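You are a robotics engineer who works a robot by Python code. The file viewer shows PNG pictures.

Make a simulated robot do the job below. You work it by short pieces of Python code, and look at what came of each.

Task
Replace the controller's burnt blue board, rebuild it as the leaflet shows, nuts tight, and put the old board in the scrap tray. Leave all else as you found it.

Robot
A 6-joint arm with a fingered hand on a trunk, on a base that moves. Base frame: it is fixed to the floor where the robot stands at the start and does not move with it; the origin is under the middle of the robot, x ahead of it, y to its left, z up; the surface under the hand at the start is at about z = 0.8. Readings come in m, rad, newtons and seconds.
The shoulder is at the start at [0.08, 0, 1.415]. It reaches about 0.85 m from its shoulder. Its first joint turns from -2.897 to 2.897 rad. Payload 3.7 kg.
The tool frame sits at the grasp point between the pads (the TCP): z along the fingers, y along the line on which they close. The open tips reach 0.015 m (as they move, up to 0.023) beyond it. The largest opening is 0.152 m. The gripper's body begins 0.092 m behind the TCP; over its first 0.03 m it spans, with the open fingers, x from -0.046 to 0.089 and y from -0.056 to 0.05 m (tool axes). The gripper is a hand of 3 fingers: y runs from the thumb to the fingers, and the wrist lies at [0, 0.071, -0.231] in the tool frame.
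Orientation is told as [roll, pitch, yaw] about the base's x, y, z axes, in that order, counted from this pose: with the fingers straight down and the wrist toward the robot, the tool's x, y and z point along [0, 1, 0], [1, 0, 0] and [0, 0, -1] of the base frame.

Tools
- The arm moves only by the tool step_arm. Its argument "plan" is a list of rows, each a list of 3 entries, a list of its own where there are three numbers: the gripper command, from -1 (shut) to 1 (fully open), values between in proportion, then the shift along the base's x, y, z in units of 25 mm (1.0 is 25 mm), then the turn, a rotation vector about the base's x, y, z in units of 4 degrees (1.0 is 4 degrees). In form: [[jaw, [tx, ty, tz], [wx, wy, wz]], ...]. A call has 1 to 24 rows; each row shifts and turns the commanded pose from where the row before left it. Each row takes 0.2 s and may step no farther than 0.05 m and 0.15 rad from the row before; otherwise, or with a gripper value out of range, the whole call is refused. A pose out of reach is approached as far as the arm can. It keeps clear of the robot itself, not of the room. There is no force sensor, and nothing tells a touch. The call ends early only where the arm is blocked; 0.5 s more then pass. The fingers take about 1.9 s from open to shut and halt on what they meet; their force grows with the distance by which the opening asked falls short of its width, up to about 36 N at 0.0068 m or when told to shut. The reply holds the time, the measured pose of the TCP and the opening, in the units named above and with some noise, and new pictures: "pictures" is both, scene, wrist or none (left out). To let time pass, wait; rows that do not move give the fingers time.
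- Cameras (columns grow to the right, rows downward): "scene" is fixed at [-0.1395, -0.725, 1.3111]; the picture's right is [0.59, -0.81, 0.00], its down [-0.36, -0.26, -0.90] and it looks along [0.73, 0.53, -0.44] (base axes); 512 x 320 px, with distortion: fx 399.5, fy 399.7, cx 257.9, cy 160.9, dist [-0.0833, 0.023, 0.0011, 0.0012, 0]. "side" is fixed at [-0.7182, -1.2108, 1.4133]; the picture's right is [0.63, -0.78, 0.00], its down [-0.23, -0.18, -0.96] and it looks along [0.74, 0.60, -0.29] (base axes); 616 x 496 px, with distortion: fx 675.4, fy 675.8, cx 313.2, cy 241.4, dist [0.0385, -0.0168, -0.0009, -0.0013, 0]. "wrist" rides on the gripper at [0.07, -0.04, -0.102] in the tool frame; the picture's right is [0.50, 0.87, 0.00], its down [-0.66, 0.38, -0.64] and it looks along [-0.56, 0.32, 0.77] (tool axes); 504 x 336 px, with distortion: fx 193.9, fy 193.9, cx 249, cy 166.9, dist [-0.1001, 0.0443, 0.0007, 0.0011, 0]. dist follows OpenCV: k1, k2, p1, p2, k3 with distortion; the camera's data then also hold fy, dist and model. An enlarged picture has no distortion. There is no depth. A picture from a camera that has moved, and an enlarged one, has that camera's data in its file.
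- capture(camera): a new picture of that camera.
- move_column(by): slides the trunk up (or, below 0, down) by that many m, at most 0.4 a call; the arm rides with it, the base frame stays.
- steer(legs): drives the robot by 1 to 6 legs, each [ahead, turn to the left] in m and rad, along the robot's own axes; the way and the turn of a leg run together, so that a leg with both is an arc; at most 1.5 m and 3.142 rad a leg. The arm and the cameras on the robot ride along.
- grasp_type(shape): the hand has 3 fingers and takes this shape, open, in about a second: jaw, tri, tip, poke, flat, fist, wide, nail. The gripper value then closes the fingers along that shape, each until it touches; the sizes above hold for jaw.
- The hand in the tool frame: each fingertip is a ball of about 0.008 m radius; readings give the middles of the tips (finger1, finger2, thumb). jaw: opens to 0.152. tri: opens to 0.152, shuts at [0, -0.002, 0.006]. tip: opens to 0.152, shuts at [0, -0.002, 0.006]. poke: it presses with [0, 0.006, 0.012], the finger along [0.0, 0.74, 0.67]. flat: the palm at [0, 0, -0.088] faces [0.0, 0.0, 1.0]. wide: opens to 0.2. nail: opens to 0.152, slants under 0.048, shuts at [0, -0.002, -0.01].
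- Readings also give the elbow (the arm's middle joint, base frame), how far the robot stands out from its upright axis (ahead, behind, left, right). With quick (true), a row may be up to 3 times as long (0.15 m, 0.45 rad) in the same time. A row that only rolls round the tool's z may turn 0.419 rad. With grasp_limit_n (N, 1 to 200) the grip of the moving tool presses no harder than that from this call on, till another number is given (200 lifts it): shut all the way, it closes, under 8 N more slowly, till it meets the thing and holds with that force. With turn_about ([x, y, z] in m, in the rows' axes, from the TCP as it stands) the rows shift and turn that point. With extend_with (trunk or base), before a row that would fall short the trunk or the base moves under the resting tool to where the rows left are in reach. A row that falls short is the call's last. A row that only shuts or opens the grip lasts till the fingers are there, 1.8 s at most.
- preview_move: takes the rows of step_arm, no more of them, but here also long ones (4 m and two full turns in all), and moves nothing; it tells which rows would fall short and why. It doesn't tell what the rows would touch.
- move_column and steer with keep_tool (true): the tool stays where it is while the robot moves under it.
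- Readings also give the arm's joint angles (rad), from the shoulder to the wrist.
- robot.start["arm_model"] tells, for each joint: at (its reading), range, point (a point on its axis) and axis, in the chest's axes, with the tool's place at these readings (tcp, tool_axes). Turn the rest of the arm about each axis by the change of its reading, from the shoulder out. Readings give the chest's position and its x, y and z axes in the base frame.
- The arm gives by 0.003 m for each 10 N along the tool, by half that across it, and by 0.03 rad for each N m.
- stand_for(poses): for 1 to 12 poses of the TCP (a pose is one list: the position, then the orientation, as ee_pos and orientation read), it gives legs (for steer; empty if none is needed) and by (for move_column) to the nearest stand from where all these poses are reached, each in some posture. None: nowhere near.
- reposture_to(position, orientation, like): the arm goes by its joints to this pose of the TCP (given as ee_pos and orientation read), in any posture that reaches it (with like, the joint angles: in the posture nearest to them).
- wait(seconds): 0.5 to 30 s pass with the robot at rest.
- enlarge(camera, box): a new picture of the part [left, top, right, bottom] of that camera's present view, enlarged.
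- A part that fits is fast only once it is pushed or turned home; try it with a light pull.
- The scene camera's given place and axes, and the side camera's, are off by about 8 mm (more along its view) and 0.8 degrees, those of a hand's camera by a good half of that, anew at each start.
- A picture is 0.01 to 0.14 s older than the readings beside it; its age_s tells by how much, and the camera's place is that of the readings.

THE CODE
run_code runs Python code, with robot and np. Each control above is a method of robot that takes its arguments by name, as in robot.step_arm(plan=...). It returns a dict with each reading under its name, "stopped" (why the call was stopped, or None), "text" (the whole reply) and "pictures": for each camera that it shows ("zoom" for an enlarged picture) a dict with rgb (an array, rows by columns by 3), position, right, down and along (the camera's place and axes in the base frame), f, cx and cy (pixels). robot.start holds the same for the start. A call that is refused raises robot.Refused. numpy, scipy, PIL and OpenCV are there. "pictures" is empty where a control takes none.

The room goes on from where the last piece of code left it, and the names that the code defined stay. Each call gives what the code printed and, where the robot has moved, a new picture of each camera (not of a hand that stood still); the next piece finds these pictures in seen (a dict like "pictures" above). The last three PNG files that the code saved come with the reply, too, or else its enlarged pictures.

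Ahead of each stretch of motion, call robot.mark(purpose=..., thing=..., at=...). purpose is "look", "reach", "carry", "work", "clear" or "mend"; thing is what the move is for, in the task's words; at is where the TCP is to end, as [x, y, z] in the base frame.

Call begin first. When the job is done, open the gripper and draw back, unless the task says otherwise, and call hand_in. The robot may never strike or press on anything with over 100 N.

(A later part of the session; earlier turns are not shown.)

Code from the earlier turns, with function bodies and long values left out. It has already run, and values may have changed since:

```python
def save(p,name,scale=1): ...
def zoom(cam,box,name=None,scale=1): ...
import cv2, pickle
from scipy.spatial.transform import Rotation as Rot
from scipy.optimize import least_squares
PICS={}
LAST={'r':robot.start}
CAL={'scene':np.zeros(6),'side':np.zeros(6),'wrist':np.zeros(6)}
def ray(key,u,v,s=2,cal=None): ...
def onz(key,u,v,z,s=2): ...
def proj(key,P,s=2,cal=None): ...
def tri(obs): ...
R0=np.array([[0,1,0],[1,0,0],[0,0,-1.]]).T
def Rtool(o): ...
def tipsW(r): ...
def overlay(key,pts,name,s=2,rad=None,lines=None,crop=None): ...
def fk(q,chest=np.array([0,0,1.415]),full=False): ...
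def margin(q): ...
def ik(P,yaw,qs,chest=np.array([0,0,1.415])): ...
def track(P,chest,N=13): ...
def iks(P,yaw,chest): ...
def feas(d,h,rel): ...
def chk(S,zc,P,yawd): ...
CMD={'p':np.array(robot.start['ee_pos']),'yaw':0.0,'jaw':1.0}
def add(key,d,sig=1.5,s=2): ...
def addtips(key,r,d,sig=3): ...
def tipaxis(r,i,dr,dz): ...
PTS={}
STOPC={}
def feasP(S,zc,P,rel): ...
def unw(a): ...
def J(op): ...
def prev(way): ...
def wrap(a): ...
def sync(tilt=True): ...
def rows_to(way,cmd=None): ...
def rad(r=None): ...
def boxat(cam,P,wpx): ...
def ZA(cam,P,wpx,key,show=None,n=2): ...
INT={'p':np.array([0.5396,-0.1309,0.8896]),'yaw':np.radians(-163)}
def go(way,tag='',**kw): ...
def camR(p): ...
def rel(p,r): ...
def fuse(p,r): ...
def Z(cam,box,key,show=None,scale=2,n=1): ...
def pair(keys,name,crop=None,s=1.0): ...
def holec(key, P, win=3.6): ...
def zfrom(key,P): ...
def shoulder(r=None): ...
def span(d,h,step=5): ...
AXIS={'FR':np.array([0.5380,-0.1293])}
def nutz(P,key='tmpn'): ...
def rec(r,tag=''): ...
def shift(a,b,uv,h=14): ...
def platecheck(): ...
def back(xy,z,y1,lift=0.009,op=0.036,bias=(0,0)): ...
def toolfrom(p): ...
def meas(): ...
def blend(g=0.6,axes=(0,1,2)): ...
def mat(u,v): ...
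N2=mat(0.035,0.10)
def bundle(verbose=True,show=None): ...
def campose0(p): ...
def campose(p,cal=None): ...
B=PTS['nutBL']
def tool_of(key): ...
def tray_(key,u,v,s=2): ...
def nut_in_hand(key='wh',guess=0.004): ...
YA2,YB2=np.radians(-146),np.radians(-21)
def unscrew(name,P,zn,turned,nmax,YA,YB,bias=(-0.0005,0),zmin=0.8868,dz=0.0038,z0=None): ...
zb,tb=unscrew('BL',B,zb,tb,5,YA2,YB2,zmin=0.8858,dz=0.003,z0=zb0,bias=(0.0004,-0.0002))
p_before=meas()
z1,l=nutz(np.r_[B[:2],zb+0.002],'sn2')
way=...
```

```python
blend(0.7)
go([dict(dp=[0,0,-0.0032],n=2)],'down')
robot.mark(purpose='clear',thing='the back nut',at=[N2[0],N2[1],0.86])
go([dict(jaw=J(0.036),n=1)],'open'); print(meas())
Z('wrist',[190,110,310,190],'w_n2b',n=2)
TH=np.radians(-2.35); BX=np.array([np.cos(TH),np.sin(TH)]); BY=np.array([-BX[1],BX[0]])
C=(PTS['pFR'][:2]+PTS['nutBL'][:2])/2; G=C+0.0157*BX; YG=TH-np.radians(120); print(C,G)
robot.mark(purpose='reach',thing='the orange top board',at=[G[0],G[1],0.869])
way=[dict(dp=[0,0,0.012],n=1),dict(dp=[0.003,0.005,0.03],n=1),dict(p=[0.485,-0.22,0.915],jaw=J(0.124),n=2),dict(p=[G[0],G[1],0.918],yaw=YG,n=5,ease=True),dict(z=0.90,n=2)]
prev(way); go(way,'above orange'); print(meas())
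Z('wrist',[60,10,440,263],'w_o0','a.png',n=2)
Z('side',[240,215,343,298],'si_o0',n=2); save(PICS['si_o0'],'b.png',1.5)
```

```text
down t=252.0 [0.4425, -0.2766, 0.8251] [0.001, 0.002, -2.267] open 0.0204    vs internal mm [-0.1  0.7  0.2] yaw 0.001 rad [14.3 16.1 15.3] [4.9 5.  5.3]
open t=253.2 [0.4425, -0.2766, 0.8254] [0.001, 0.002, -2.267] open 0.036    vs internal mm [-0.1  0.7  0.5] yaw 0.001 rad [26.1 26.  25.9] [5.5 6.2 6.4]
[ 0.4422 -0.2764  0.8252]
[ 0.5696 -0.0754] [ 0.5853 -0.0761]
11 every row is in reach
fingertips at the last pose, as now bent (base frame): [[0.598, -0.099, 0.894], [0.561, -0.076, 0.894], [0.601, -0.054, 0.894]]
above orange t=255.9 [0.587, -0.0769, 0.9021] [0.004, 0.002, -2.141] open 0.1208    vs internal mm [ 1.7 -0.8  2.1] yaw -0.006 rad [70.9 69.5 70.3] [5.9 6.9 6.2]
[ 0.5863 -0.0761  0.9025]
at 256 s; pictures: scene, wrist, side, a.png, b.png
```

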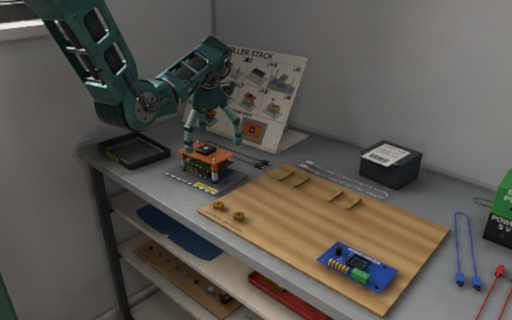

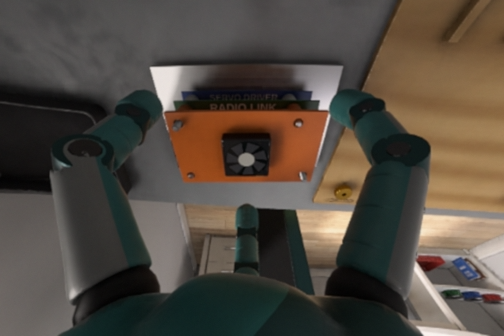

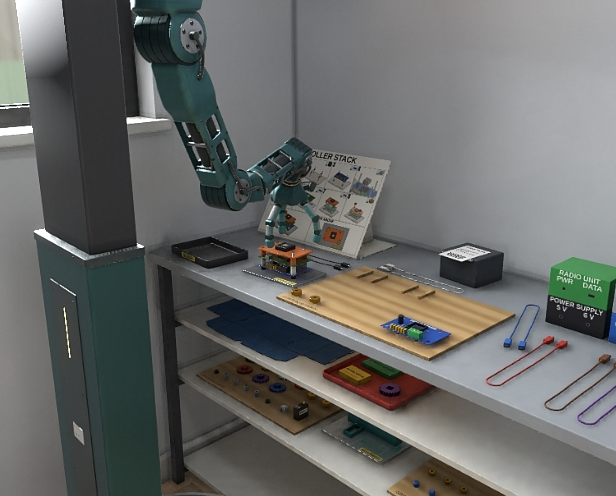

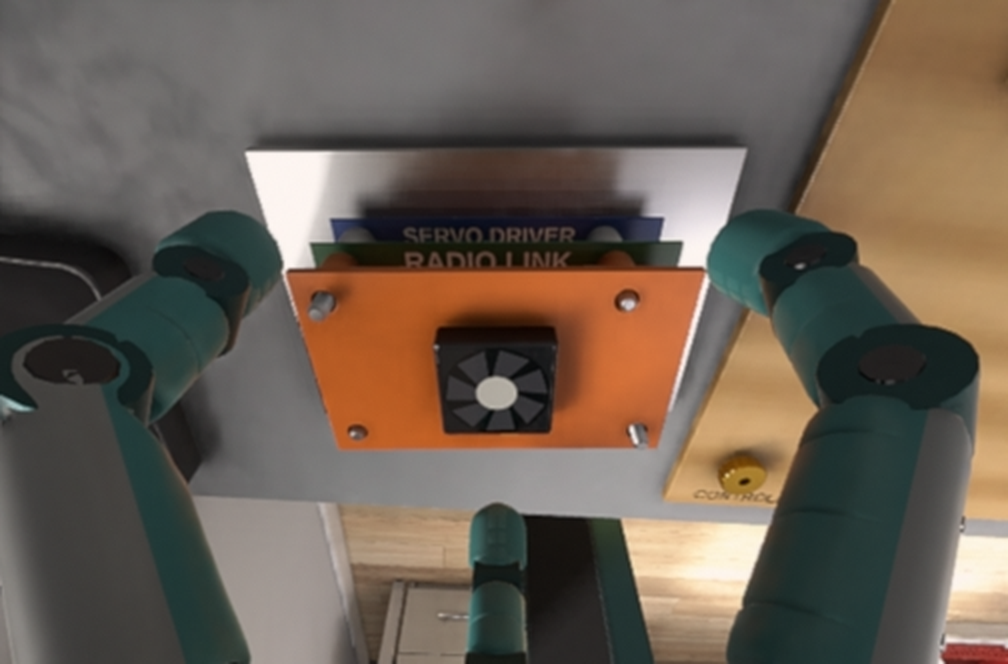

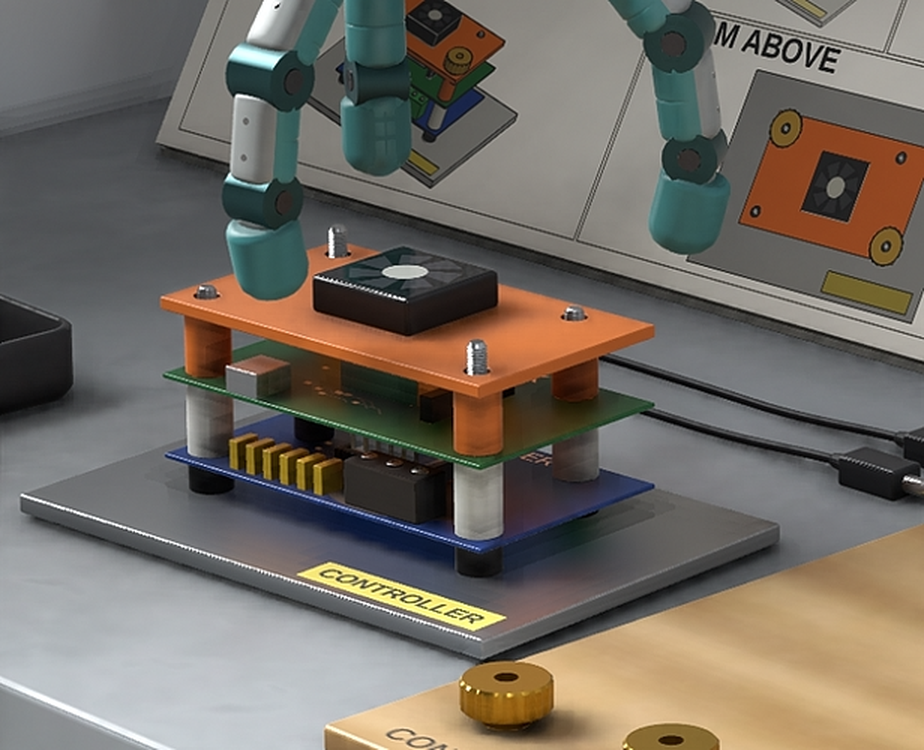

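```python
def pnp(key,d,s=2,sig=1.5,verbose=True):
    # true camera pose from known static points -> true tool pose
    p=PICS[key]; o,R=campose0(p); X=np.array([PTS[n] if isinstance(n,str) else n for n in d]); uv=np.array(list(d.values()),float)
    def pose(x): c=CAL['wrist']+x; return o+R@c[:3], R@cv2.Rodrigues(c[3:])[0]
    def e(x):
        oo,RR=pose(x); q=(X-oo)@RR; return (q[:,:2]/q[:,2:]*p['f']+[p['cx'],p['cy']]+.5)*s-.5-uv
    r=least_squares(lambda x:np.r_[e(x).ravel()/sig,x/([.0006]*3+[.0018]*3)],np.zeros(6),x_scale=1e-3)
    STOPC[tuple(np.round(np.r_[p['position'],p['along']],5))]=r.x
    oo,RR=pose(r.x); ot,Rt=tool_of(key); RT=RR@Rt.T; PT_=oo-RT@ot
    eul=Rot.from_matrix(RT@R0.T).as_euler('xyz')
    if verbose: print('pnp tool',PT_,'rpy',eul,'rms px %.1f'%np.sqrt((e(r.x)**2).mean()))
    return PT_,eul,RT
P_,E_,_=pnp('w_o0',dict(plBL=(246,151),plBR=(746,149),bBR=(663,218),pBR=(628,301),pFL=(355,434),pFR=(641,439),matFL=(664,499)))
CMD['p']=P_.copy(); CMD['yaw']+=wrap(E_[2]-CMD['yaw']); INT['p']=P_.copy(); INT['yaw']=CMD['yaw']
go([dict(p=[G[0],G[1],0.885],yaw=YG,n=2),dict(z=0.869,n=2),dict(n=1)],'down'); print(meas())
go([dict(jaw=-1,n=1)],'grip',grasp_limit_n=8); print(meas(),LAST['r']['fingertips'])
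Z('wrist',[100,60,400,260],'w_o1','a.png',n=2)
Z('side',[240,215,343,298],'si_o1',n=2); overlay('si_o1',tipsW(LAST['r']),'b.png',s=1.5,rad=0.008)
```

```text
pnp tool [ 0.5858 -0.077   0.9031] rpy [ 0.0041 -0.0009 -2.1413] rms px 1.1
down t=257.3 [0.5852, -0.0755, 0.8669] [0.005, 0.001, -2.134] open 0.1208    vs internal mm [-0.1  0.6 -2.1] yaw 0.001 rad [70.9 69.5 70.3] [5.9 6.9 6.2]
[ 0.5853 -0.0753  0.8675]
grip t=259.2 [0.5879, -0.074, 0.8664] [0.006, 0.004, -2.131] open 0.088    vs internal mm [ 2.6  2.1 -2.6] yaw 0.004 rad [44.4 63.1 52.6] [5.4 5.9 6.1]
[ 0.5869 -0.0746  0.8662] [[0.0387, 0.0217, 0.0054], [-0.0547, 0.0314, 0.0059], [0.0001, -0.0526, 0.0061]]
at 261 s; pictures: scene, wrist, side, a.png, b.png
```

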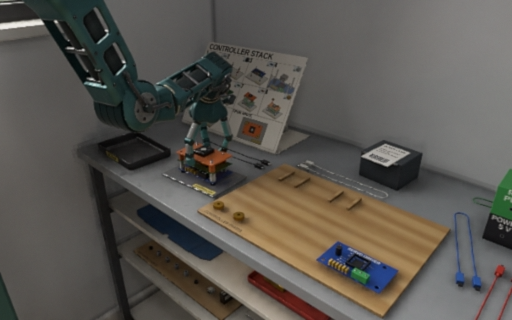

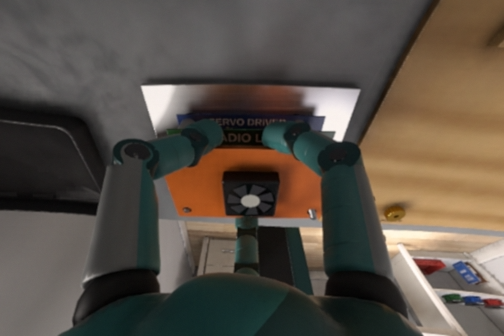

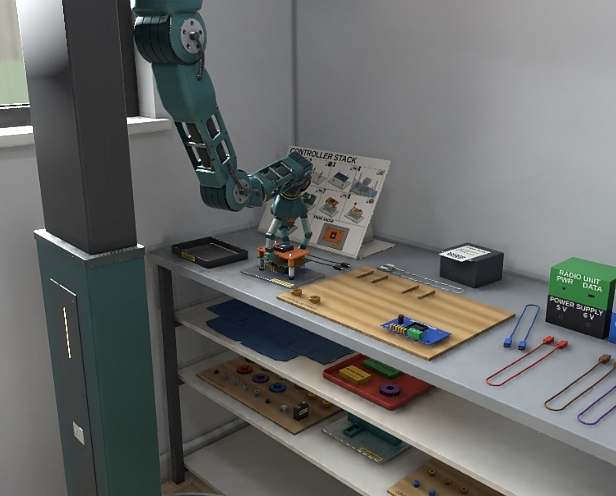

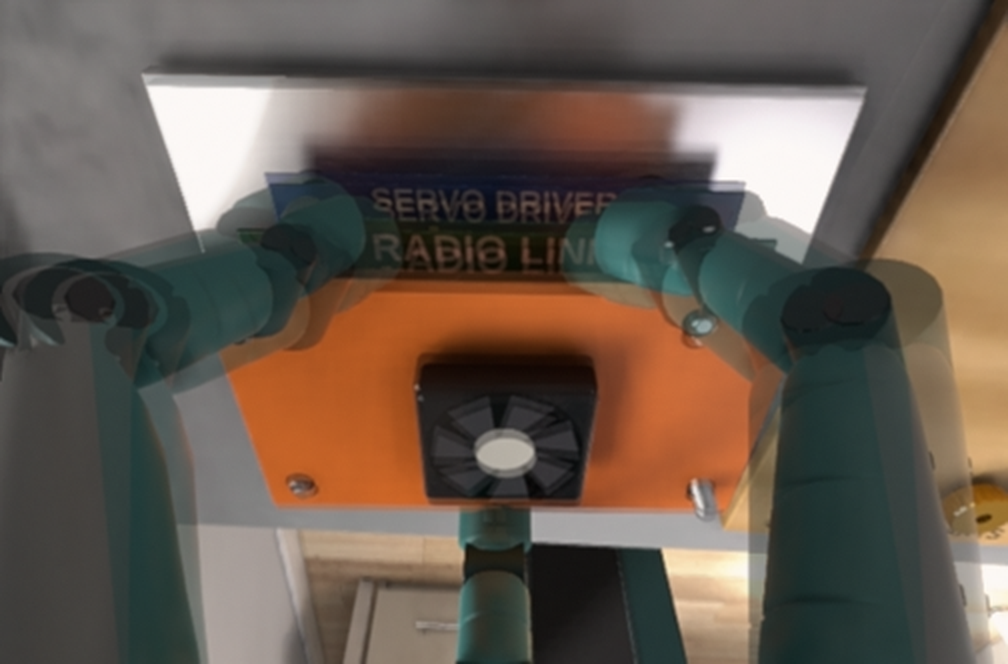

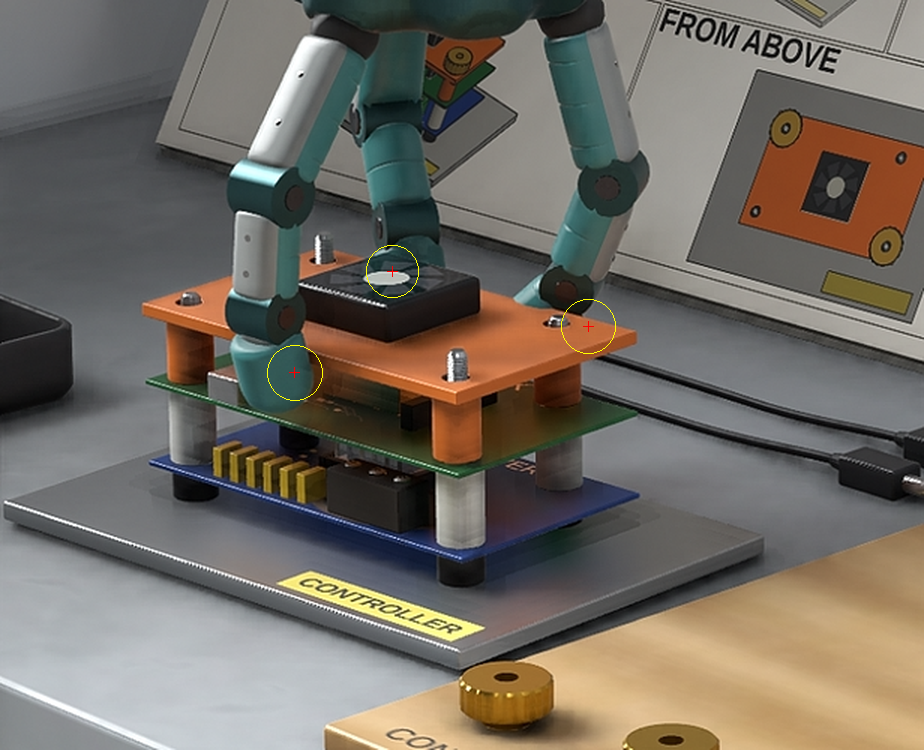

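```python
Z('wrist',[100,60,400,260],'w_o2','a.png',n=1)
Z('side',[235,215,338,298],'si_o2',n=1); save(PICS['si_o2'],'b.png',1.5)
Z('scene',[160,120,256,200],'sc_o2',n=1); save(PICS['sc_o2'],'c.png',1.8)
```

```text
at 261 s; pictures: a.png, b.png, c.png
```

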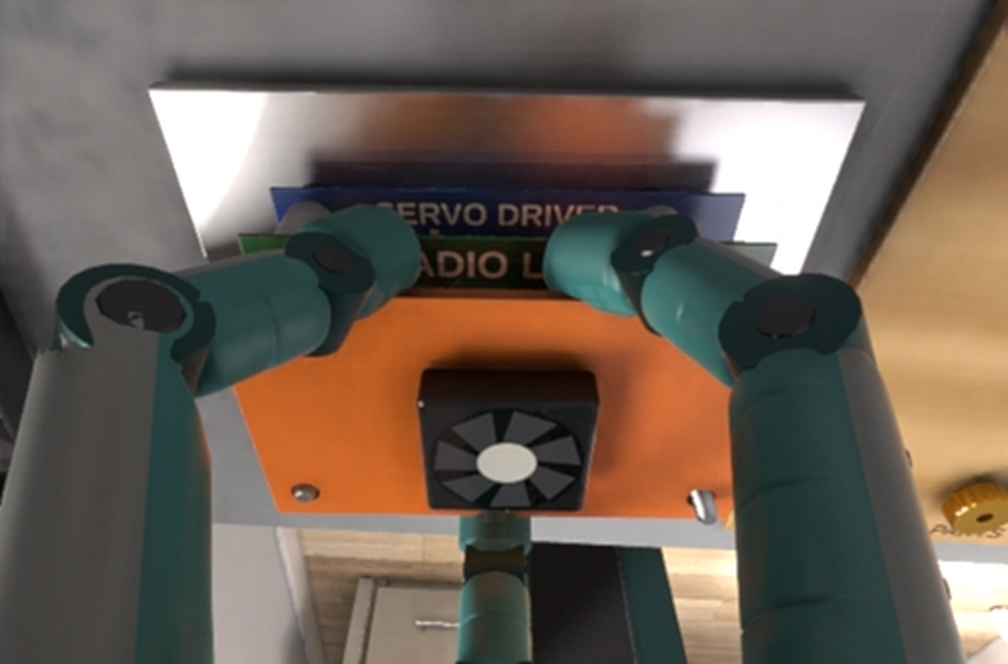

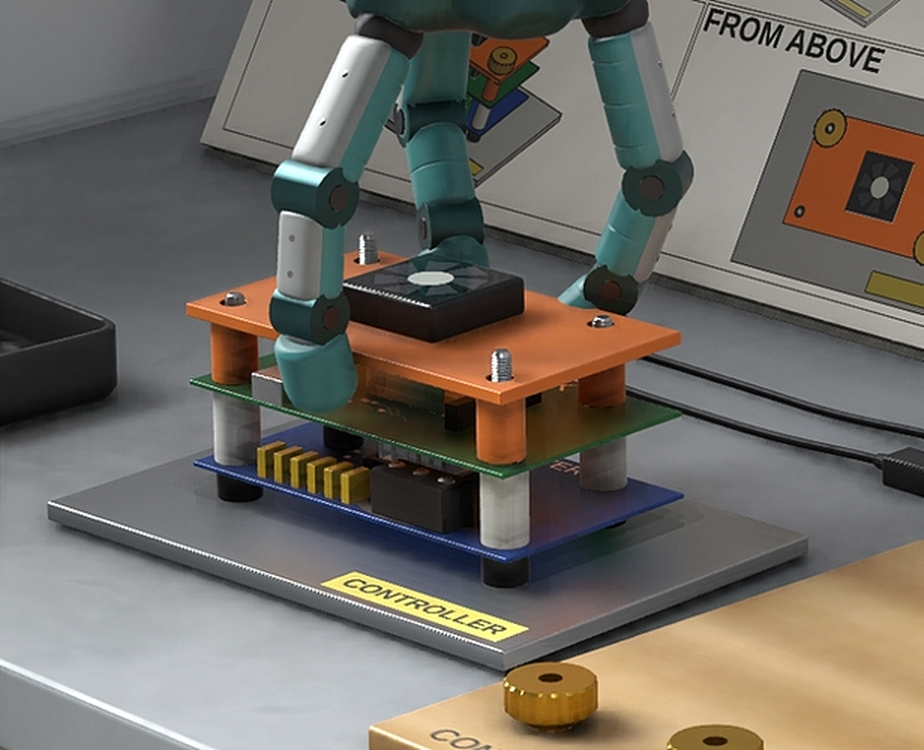

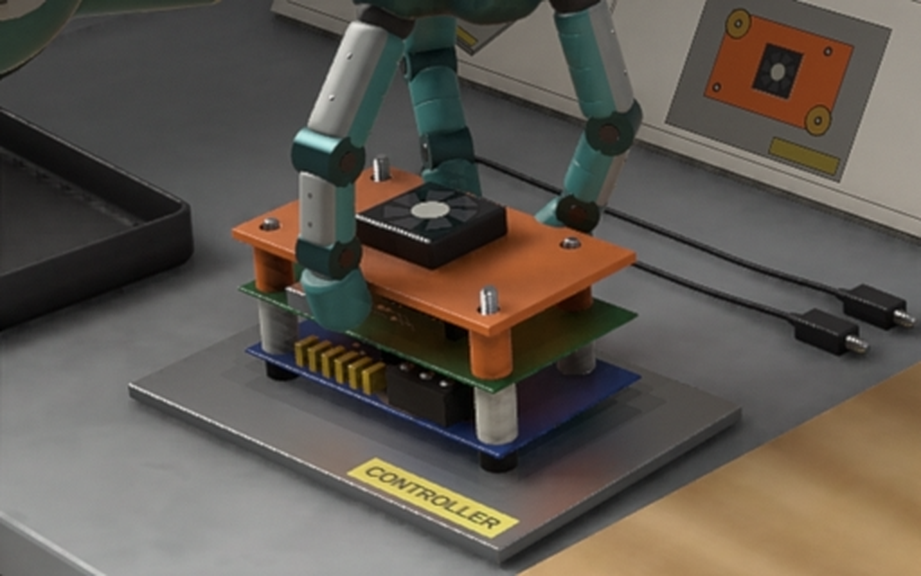

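```python
robot.mark(purpose='mend',thing='release the orange board after the fingers slid',at=[G[0],G[1],0.869])
go([dict(jaw=J(0.140),n=1)],'open'); print(meas())
Z('wrist',[80,50,420,277],'w_o3','a.png',n=2)
Z('side',[235,215,338,298],'si_o3','b.png',n=2)
Z('scene',[160,128,256,200],'sc_o3','c.png',n=2)
```

```text
open t=262.4 [0.5856, -0.074, 0.8668] [0.004, 0.001, -2.132] open 0.1405    vs internal mm [ 0.3  2.1 -2.2] yaw 0.003 rad [78.2 78.3 78.5] [6.1 5.5 6.1]
[ 0.5858 -0.0746  0.8667]
at 262 s; pictures: scene, wrist, side, a.png, b.png, c.png
```

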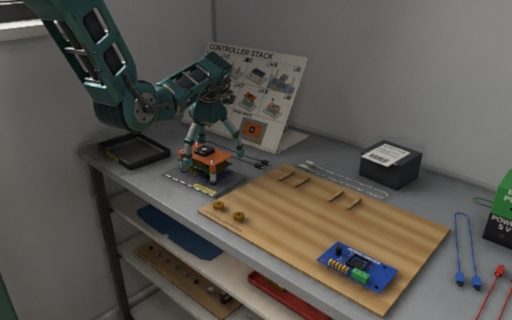

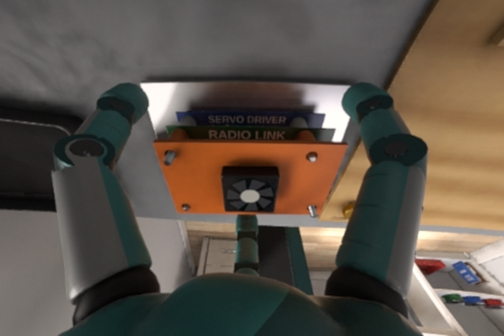

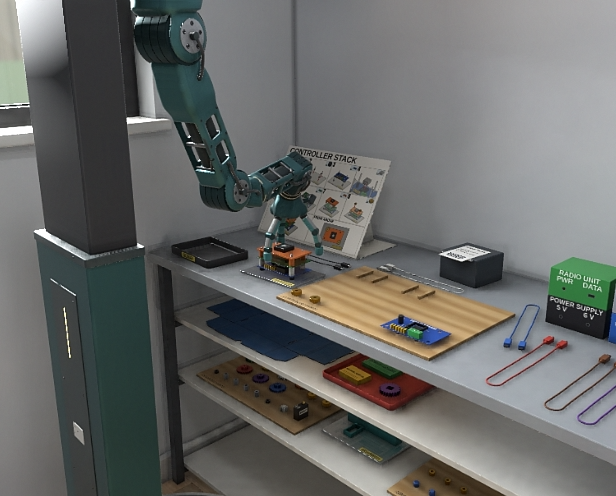

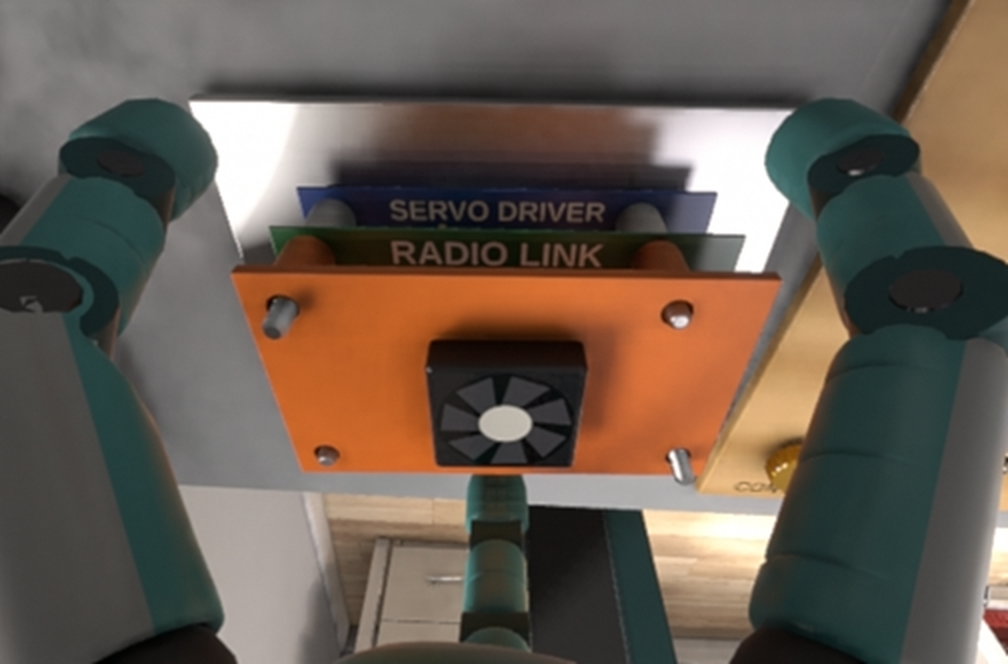

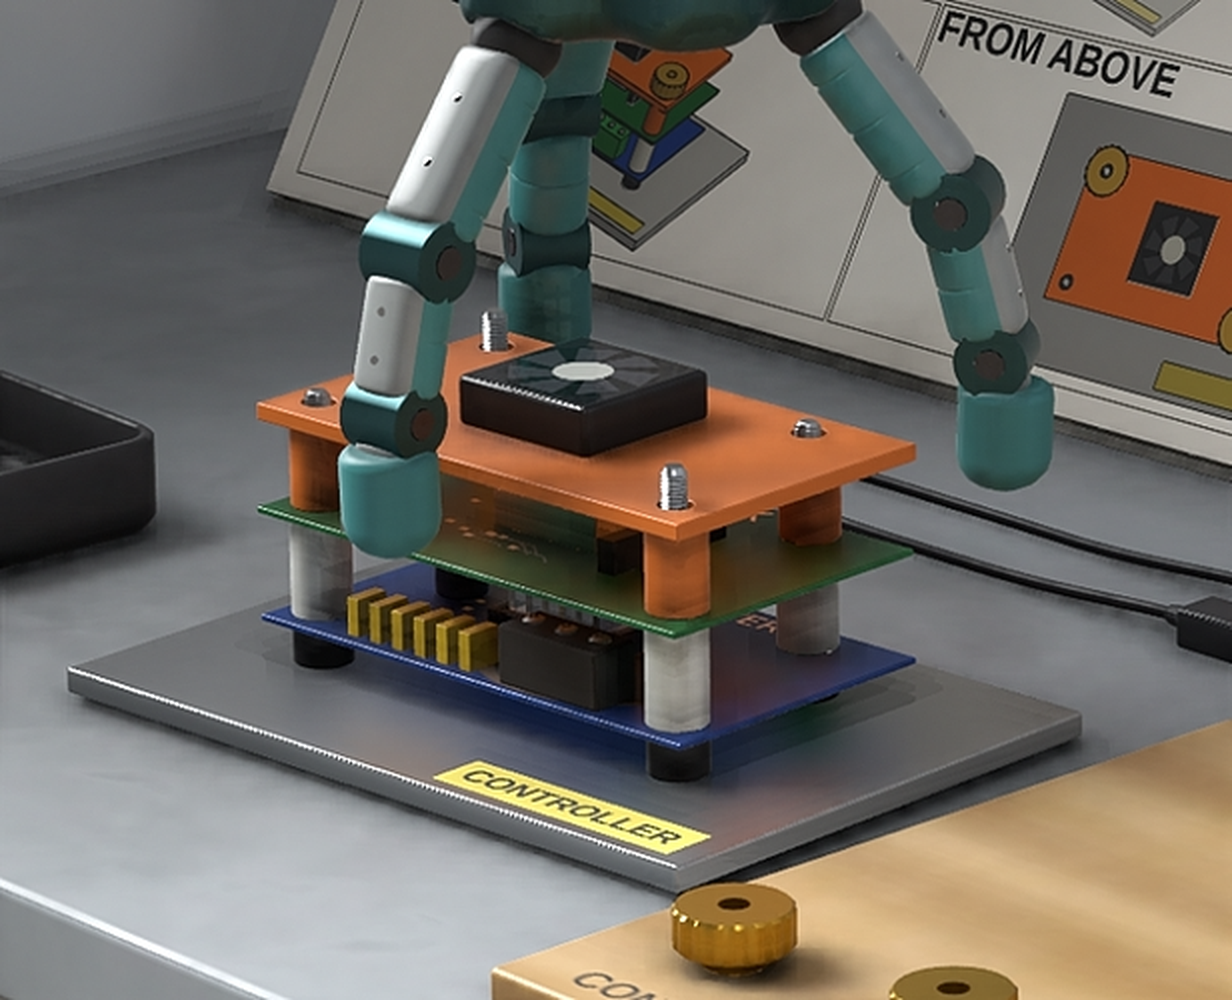

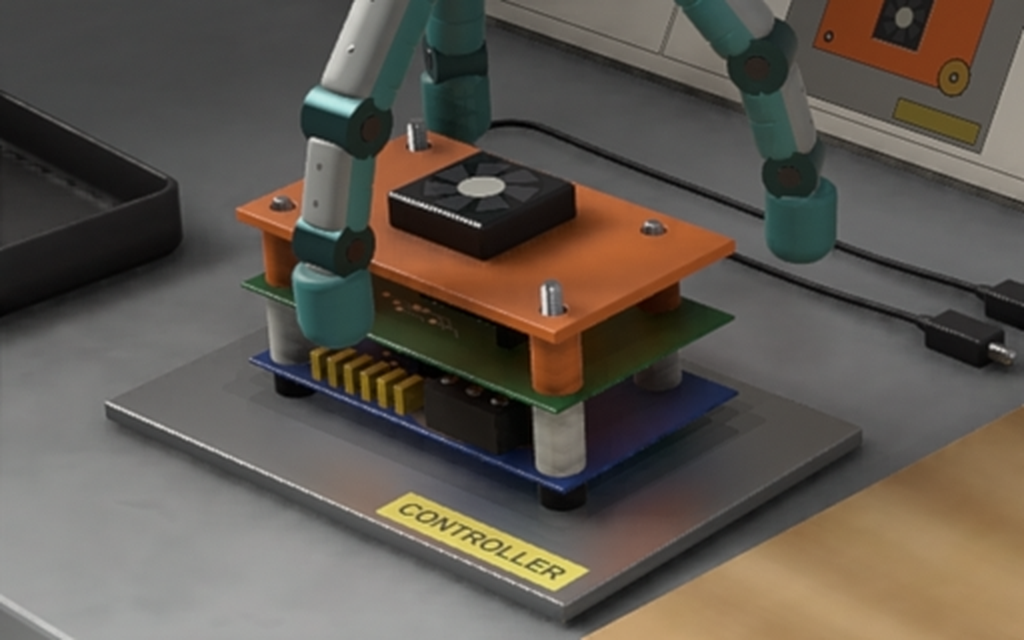

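```python
PTS['pBL']=np.r_[PTS['nutBL'][:2],PTS['pFR'][2]]
C0=C.copy(); TH0=TH
def R2(a): return np.array([[np.cos(a),-np.sin(a)],[np.sin(a),np.cos(a)]])
MODEL={n:np.r_[R2(-TH0)@(PTS[n][:2]-C0),PTS[n][2]] for n in['plFL','plFR','plBR','plBL','pFL','pFR','pBR','pBL','lab1','lab2']}
print({k:np.round(v*1000,1).tolist() for k,v in MODEL.items()})
CT={'c':C0.copy(),'th':TH0}
def cw(m,ct=None):
    ct=ct or CT; m=MODEL[m] if isinstance(m,str) else np.array(m); return np.r_[ct['c']+R2(ct['th'])@m[:2],m[2]]
def fitctl(views,static={},verbose=True,update=True):
    # views: {key:{model name:uv}}, static: {key:{PTS name:uv}}; wrist stops get their own small correction
    keys=list(views); wk=[k for k in keys if PICS[k]['cam']=='wrist']
    def pr(k,X,x):
        p=PICS[k]; o,R=campose0(p); c=CAL[p['cam']].copy()
        if k in wk: j=3+6*wk.index(k); c=c+x[j:j+6]
        o=o+R@c[:3]; R=R@cv2.Rodrigues(c[3:])[0]; q=(X-o)@R
        return (q[:,:2]/q[:,2:]*p['f']+[p['cx'],p['cy']]+.5)*2-.5
    def f(x,det=False):
        ct={'c':x[:2],'th':x[2]}; res=[]
        for k in keys:
            X=np.array([cw(n,ct) for n in views[k]]+[PTS[n] for n in static.get(k,{})]); uv=np.array(list(views[k].values())+list(static.get(k,{}).values()),float)
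            e=pr(k,X,x)-uv
            if det: print(k,np.round(e,1).tolist())
            res.append(e.ravel()/1.5)
        return np.r_[np.concatenate(res),x[3:]/np.tile([.0006]*3+[.0018]*3,len(wk))]
    s=least_squares(f,np.r_[CT['c'],CT['th'],np.zeros(6*len(wk))],x_scale=1e-3,loss='soft_l1',f_scale=2); x=s.x
    if verbose: f(x,True); print('centre',x[:2],'th deg %.2f'%np.degrees(x[2]),'moved mm',np.round((x[:2]-CT['c'])*1000,1))
    if update: CT.update(c=x[:2].copy(),th=x[2])
    for i,k in enumerate(wk): p=PICS[k]; STOPC[tuple(np.round(np.r_[p['position'],p['along']],5))]=x[3+6*i:9+6*i].copy()
def truetool(key):
    oo,RR=campose(PICS[key]); ot,Rt=tool_of(key); RT=RR@Rt.T; return oo-RT@ot,Rot.from_matrix(RT@R0.T).as_euler('xyz')
fitctl({'si_o3':dict(plFL=(68,670),plFR=(678,868),plBR=(1082,716),pFR=(673,466),pBL=(493,313),pBR=(807,422),pFL=(316,392),lab1=(709,837)),
        'sc_o3':dict(plFL=(106,404),plFR=(563,606),plBR=(861,433),pFR=(551,284),pBL=(415,123),pBR=(653,223),pFL=(281,200),lab1=(588,569)),
        'w_o3':dict(plBL=(191,100),pBL=(272,332),pBR=(679,321),pFL=(323,457),pFR=(685,478))},static={'w_o3':dict(matFL=(696,492))})
print(truetool('w_o3'))
```

```text
{'plFL': [-69.8, 94.5, 807.7], 'plFR': [-69.6, -94.4, 807.7], 'plBR': [57.7, -95.8, 807.8], 'plBL': [58.6, 94.2, 807.7], 'pFL': [-27.8, 55.4, 871.2], 'pFR': [-27.8, -54.9, 877.5], 'pBR': [27.8, -42.1, 871.5], 'pBL': [27.8, 54.9, 877.5], 'lab1': [-52.9, -87.9, 808.2], 'lab2': [-66.5, -87.6, 808.2]}
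si_o3 [[-0.9, 0.3], [-0.9, -0.1], [-1.6, -1.2], [0.5, 0.3], [0.9, -1.9], [0.2, -0.3], [-0.2, 0.4], [-0.0, 0.3]]
sc_o3 [[-0.7, 0.0], [0.3, -0.6], [1.2, -2.1], [0.6, -1.3], [1.8, -0.8], [0.0, 0.2], [0.2, 0.4], [-0.5, 2.4]]
w_o3 [[-1.2, 0.7], [1.1, -0.9], [0.3, -0.2], [1.4, 1.4], [-1.2, 0.6], [1.7, -0.1]]
centre [ 0.5613 -0.0773] th deg -3.11 moved mm [-8.3 -1.9]
(array([ 0.585 , -0.0759,  0.8672]), array([ 0.0029, -0.0007, -2.1301]))
at 262 s; pictures: none, as the robot has not moved
```

```python
def settrue(key):
    P,E=truetool(key); CMD['p']=P.copy(); CMD['yaw']+=wrap(E[2]-CMD['yaw']); INT['p']=P.copy(); INT['yaw']=CMD['yaw']
def gpose(off=0.0165):
    return cw([off,0,0])[:2],CT['th']-np.radians(120)
settrue('w_o3'); G,YG=gpose()
robot.mark(purpose='reach',thing='the orange top board',at=[G[0],G[1],0.8715])
go([dict(p=[G[0],G[1],0.872],yaw=YG,jaw=J(0.120),n=2),dict(jaw=J(0.104),n=1),dict(n=1)],'close',grasp_limit_n=8); print(meas(),LAST['r']['fingertips'])
Z('wrist',[80,50,420,277],'w_o4','a.png',n=1)
Z('side',[235,215,338,298],'si_o4',n=1); overlay('si_o4',tipsW(LAST['r']),'b.png',s=2,rad=0.008)
```

```text
close t=264.7 [0.5796, -0.0775, 0.8718] [0.003, 0.001, -2.146] open 0.1035    vs internal mm [ 1.8  0.7 -0.2] yaw 0.003 rad [59.3 62.7 60.2] [6.6 6.5 5.7]
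[ 0.5789 -0.0772  0.8723] [[0.0515, 0.0294, 0.0066], [-0.0545, 0.031, 0.0065], [-0.0005, -0.0602, 0.0057]]
at 265 s; pictures: scene, wrist, side, a.png, b.png
```

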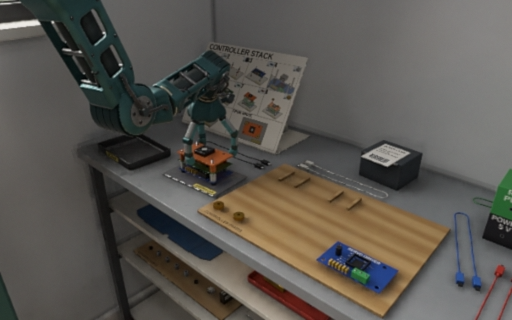

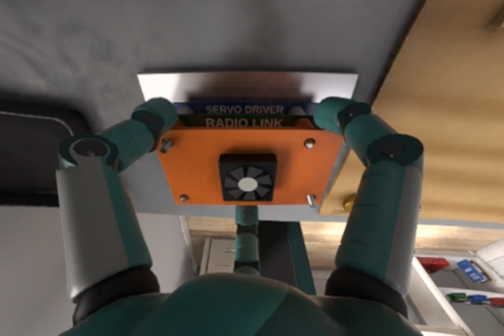

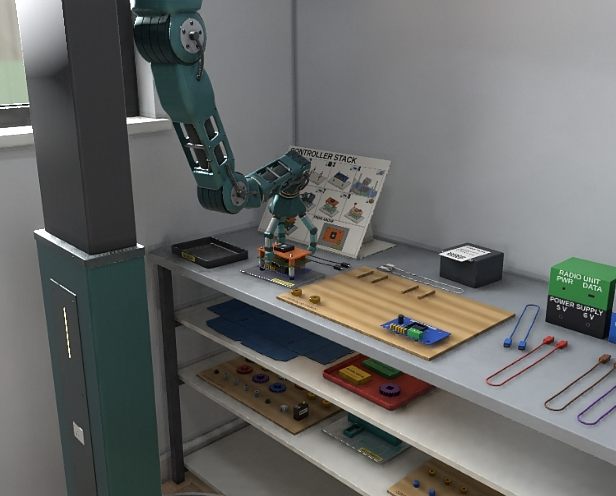

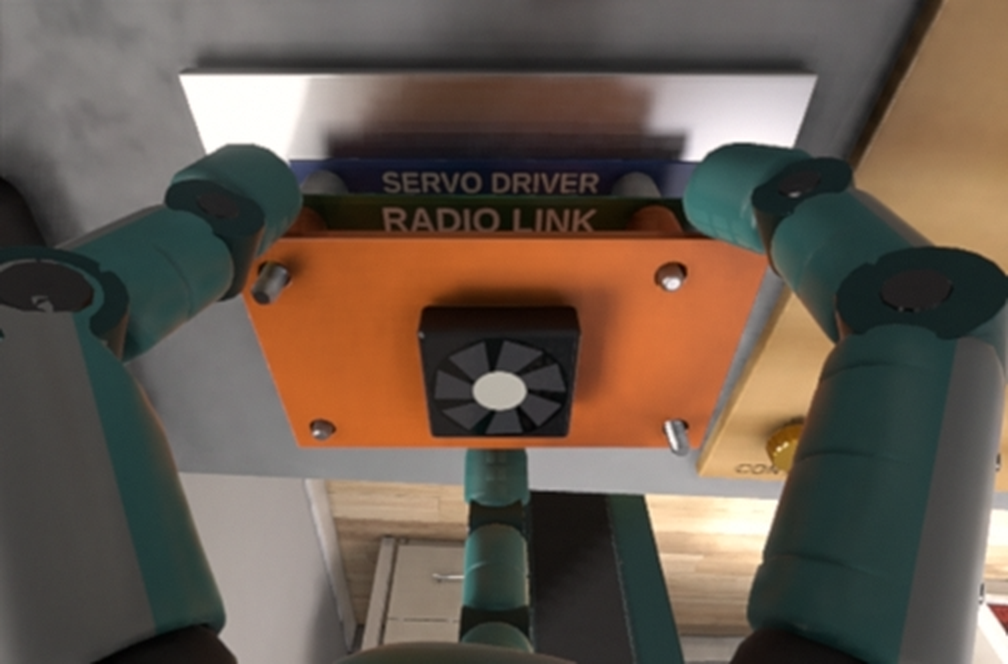

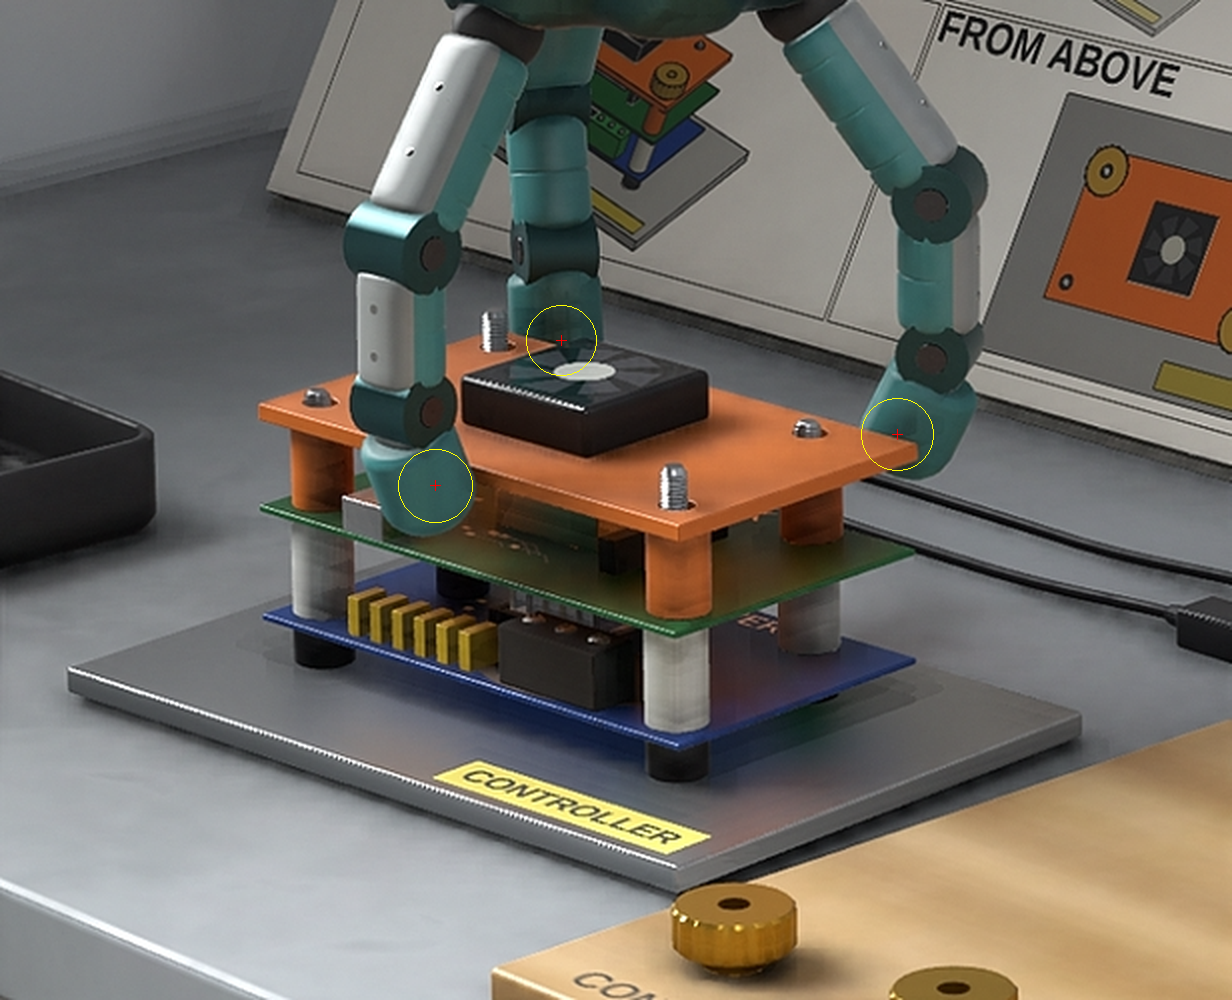

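```python
go([dict(jaw=J(0.098),n=1),dict(n=2)],'close'); print(meas(),LAST['r']['fingertips'])
Z('wrist',[80,50,420,277],'w_o5','a.png',n=1)
Z('side',[235,215,338,298],'si_o5',n=1); overlay('si_o5',tipsW(LAST['r']),'b.png',s=2,rad=0.008)
def sidechk(a,b,pts): print({k:shift(PICS[a]['rgb'],PICS[b]['rgb'],uv).tolist() for k,uv in pts.items()})
sidechk('si_o4','si_o5',dict(plFL=(72,680),plFR=(678,876),plBR=(1078,724),oFL=(265,410),oFR=(678,528)))
```

```text
close t=266.2 [0.5794, -0.0769, 0.8715] [0.002, 0.001, -2.146] open 0.0842    vs internal mm [ 1.6  1.3 -0.5] yaw 0.003 rad [46.9 60.  47.4] [5.6 5.7 5.7]
[ 0.5784 -0.0771  0.8711] [[0.0407, 0.0233, 0.0056], [-0.0522, 0.0296, 0.0057], [0.0003, -0.0474, 0.0057]]
{'plFL': [-0.11, 0.03, 0.99], 'plFR': [-1.48, 0.36, 0.88], 'plBR': [0.04, 0.37, 0.99], 'oFL': [-1.09, -0.0, 0.99], 'oFR': [-0.87, 0.7, 0.82]}
at 266 s; pictures: scene, wrist, side, a.png, b.png
```

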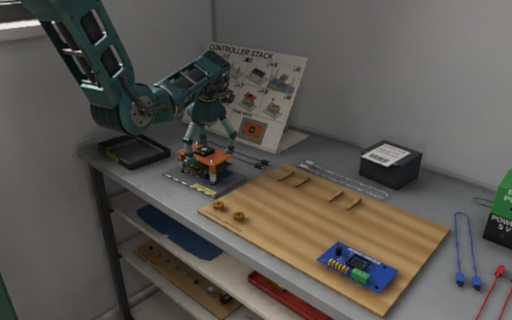

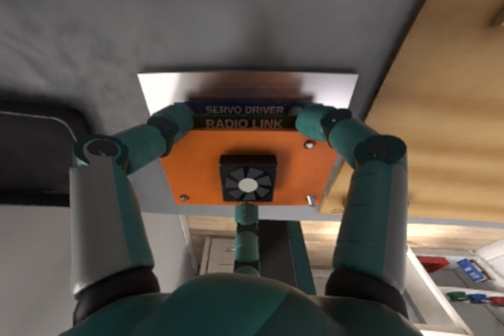

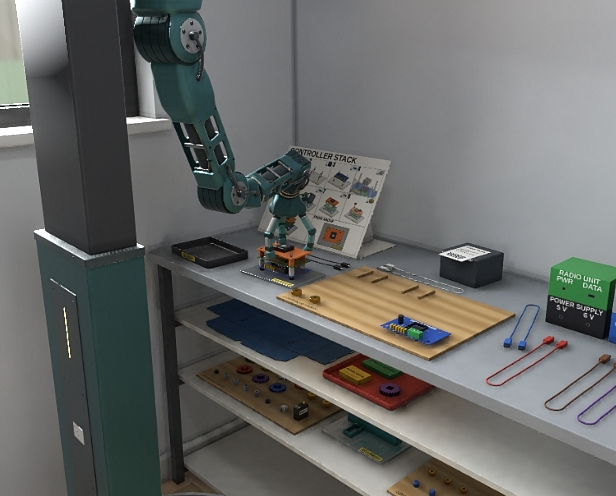

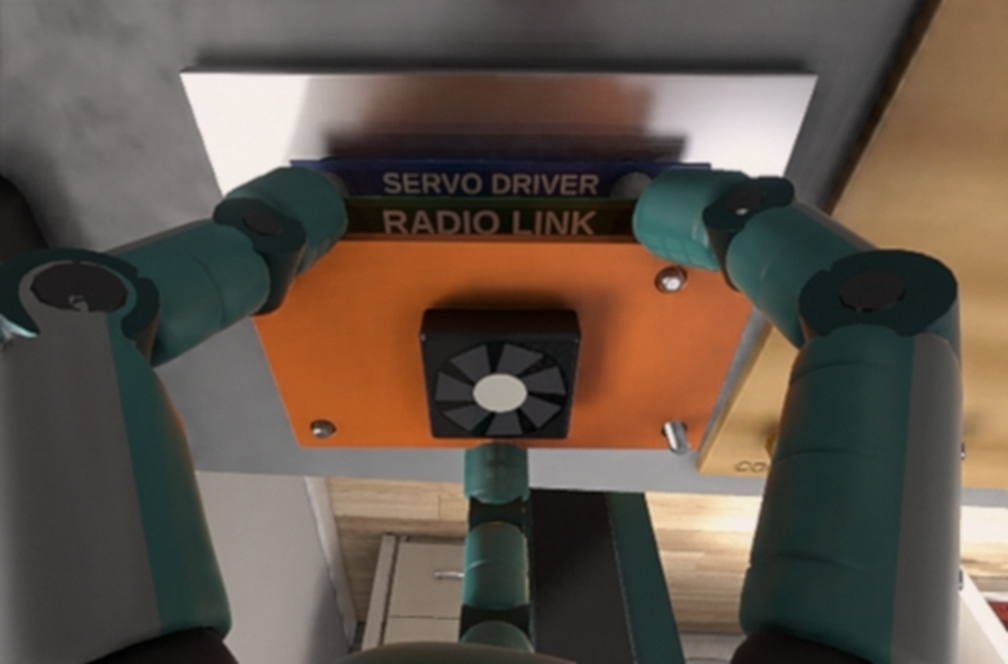

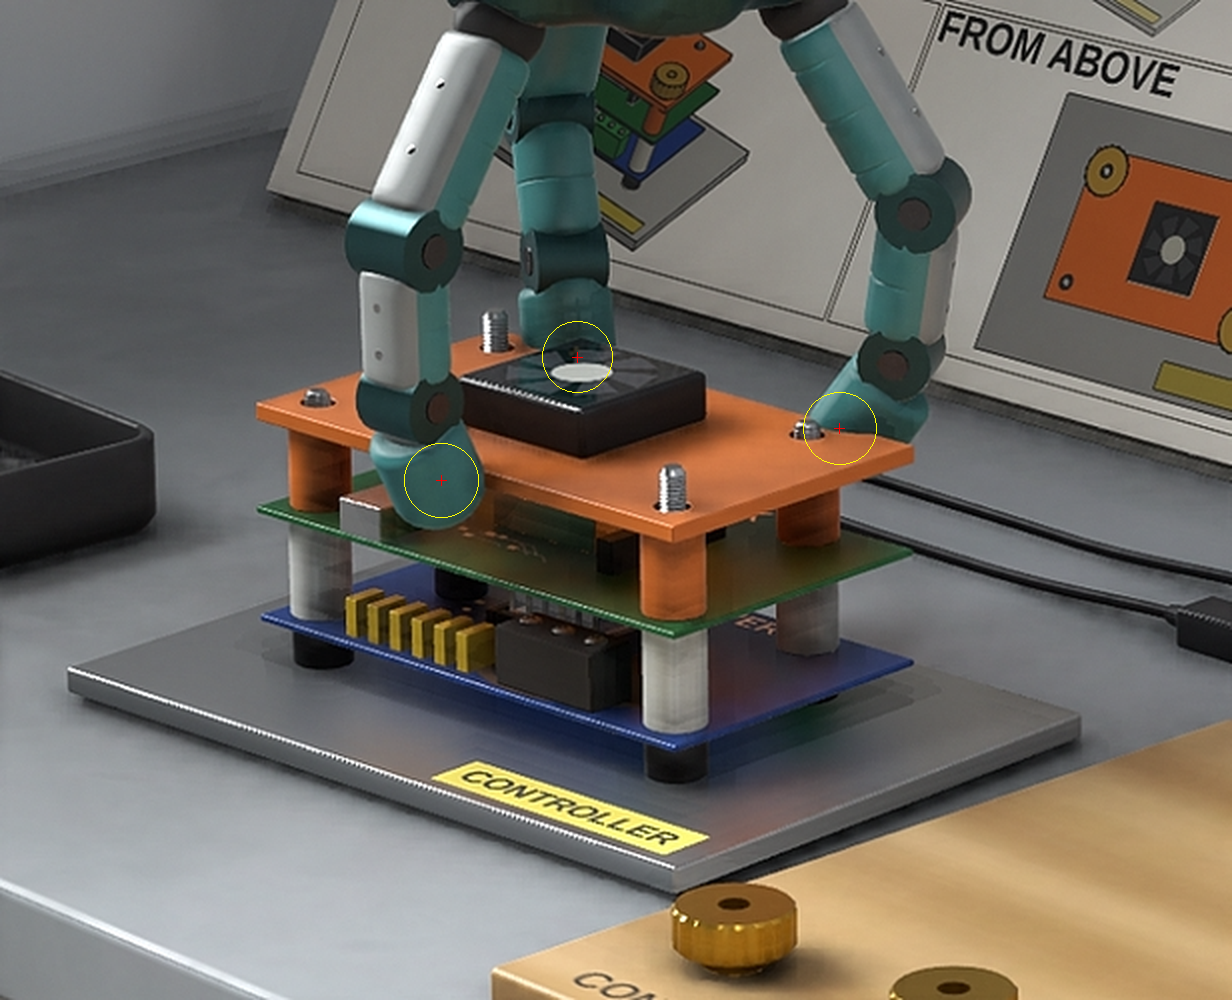

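```python
Z('wrist',[80,50,420,277],'w_o5b',n=1); print(np.abs(cv2.GaussianBlur(PICS['w_o5b']['rgb']-PICS['w_o5']['rgb'],(0,0),2)).max())
OP=mat(0.06,0.215); print(OP)
robot.mark(purpose='carry',thing='the orange board off the posts to the mat',at=[OP[0]+0.017,OP[1]-0.002,0.835])
go([dict(dp=[0.0005,0,0.003],n=1),dict(dp=[0,0,0.010],n=2)],'lift'); print(meas(),LAST['r']['fingertips'])
Z('wrist',[80,50,420,277],'w_o6','a.png',n=1)
Z('side',[235,215,338,298],'si_o6','b.png',n=1)
sidechk('si_o4','si_o6',dict(plFL=(72,680),plFR=(678,876),plBR=(1078,724)))
```

```text
15.451216
[ 0.4529 -0.3946]
lift t=267.5 [0.5804, -0.077, 0.8845] [0.005, 0.001, -2.146] open 0.0858    vs internal mm [ 2.1  1.2 -0.5] yaw 0.003 rad [48.2 58.4 49.1] [5.9 6.8 5.5]
[ 0.5795 -0.0765  0.8843] [[0.0418, 0.024, 0.0059], [-0.0509, 0.0287, 0.0068], [0.0, -0.0491, 0.0055]]
{'plFL': [-0.06, 0.02, 1.0], 'plFR': [-1.33, 0.29, 0.91], 'plBR': [0.08, 0.44, 0.99]}
at 268 s; pictures: scene, wrist, side, a.png, b.png
```

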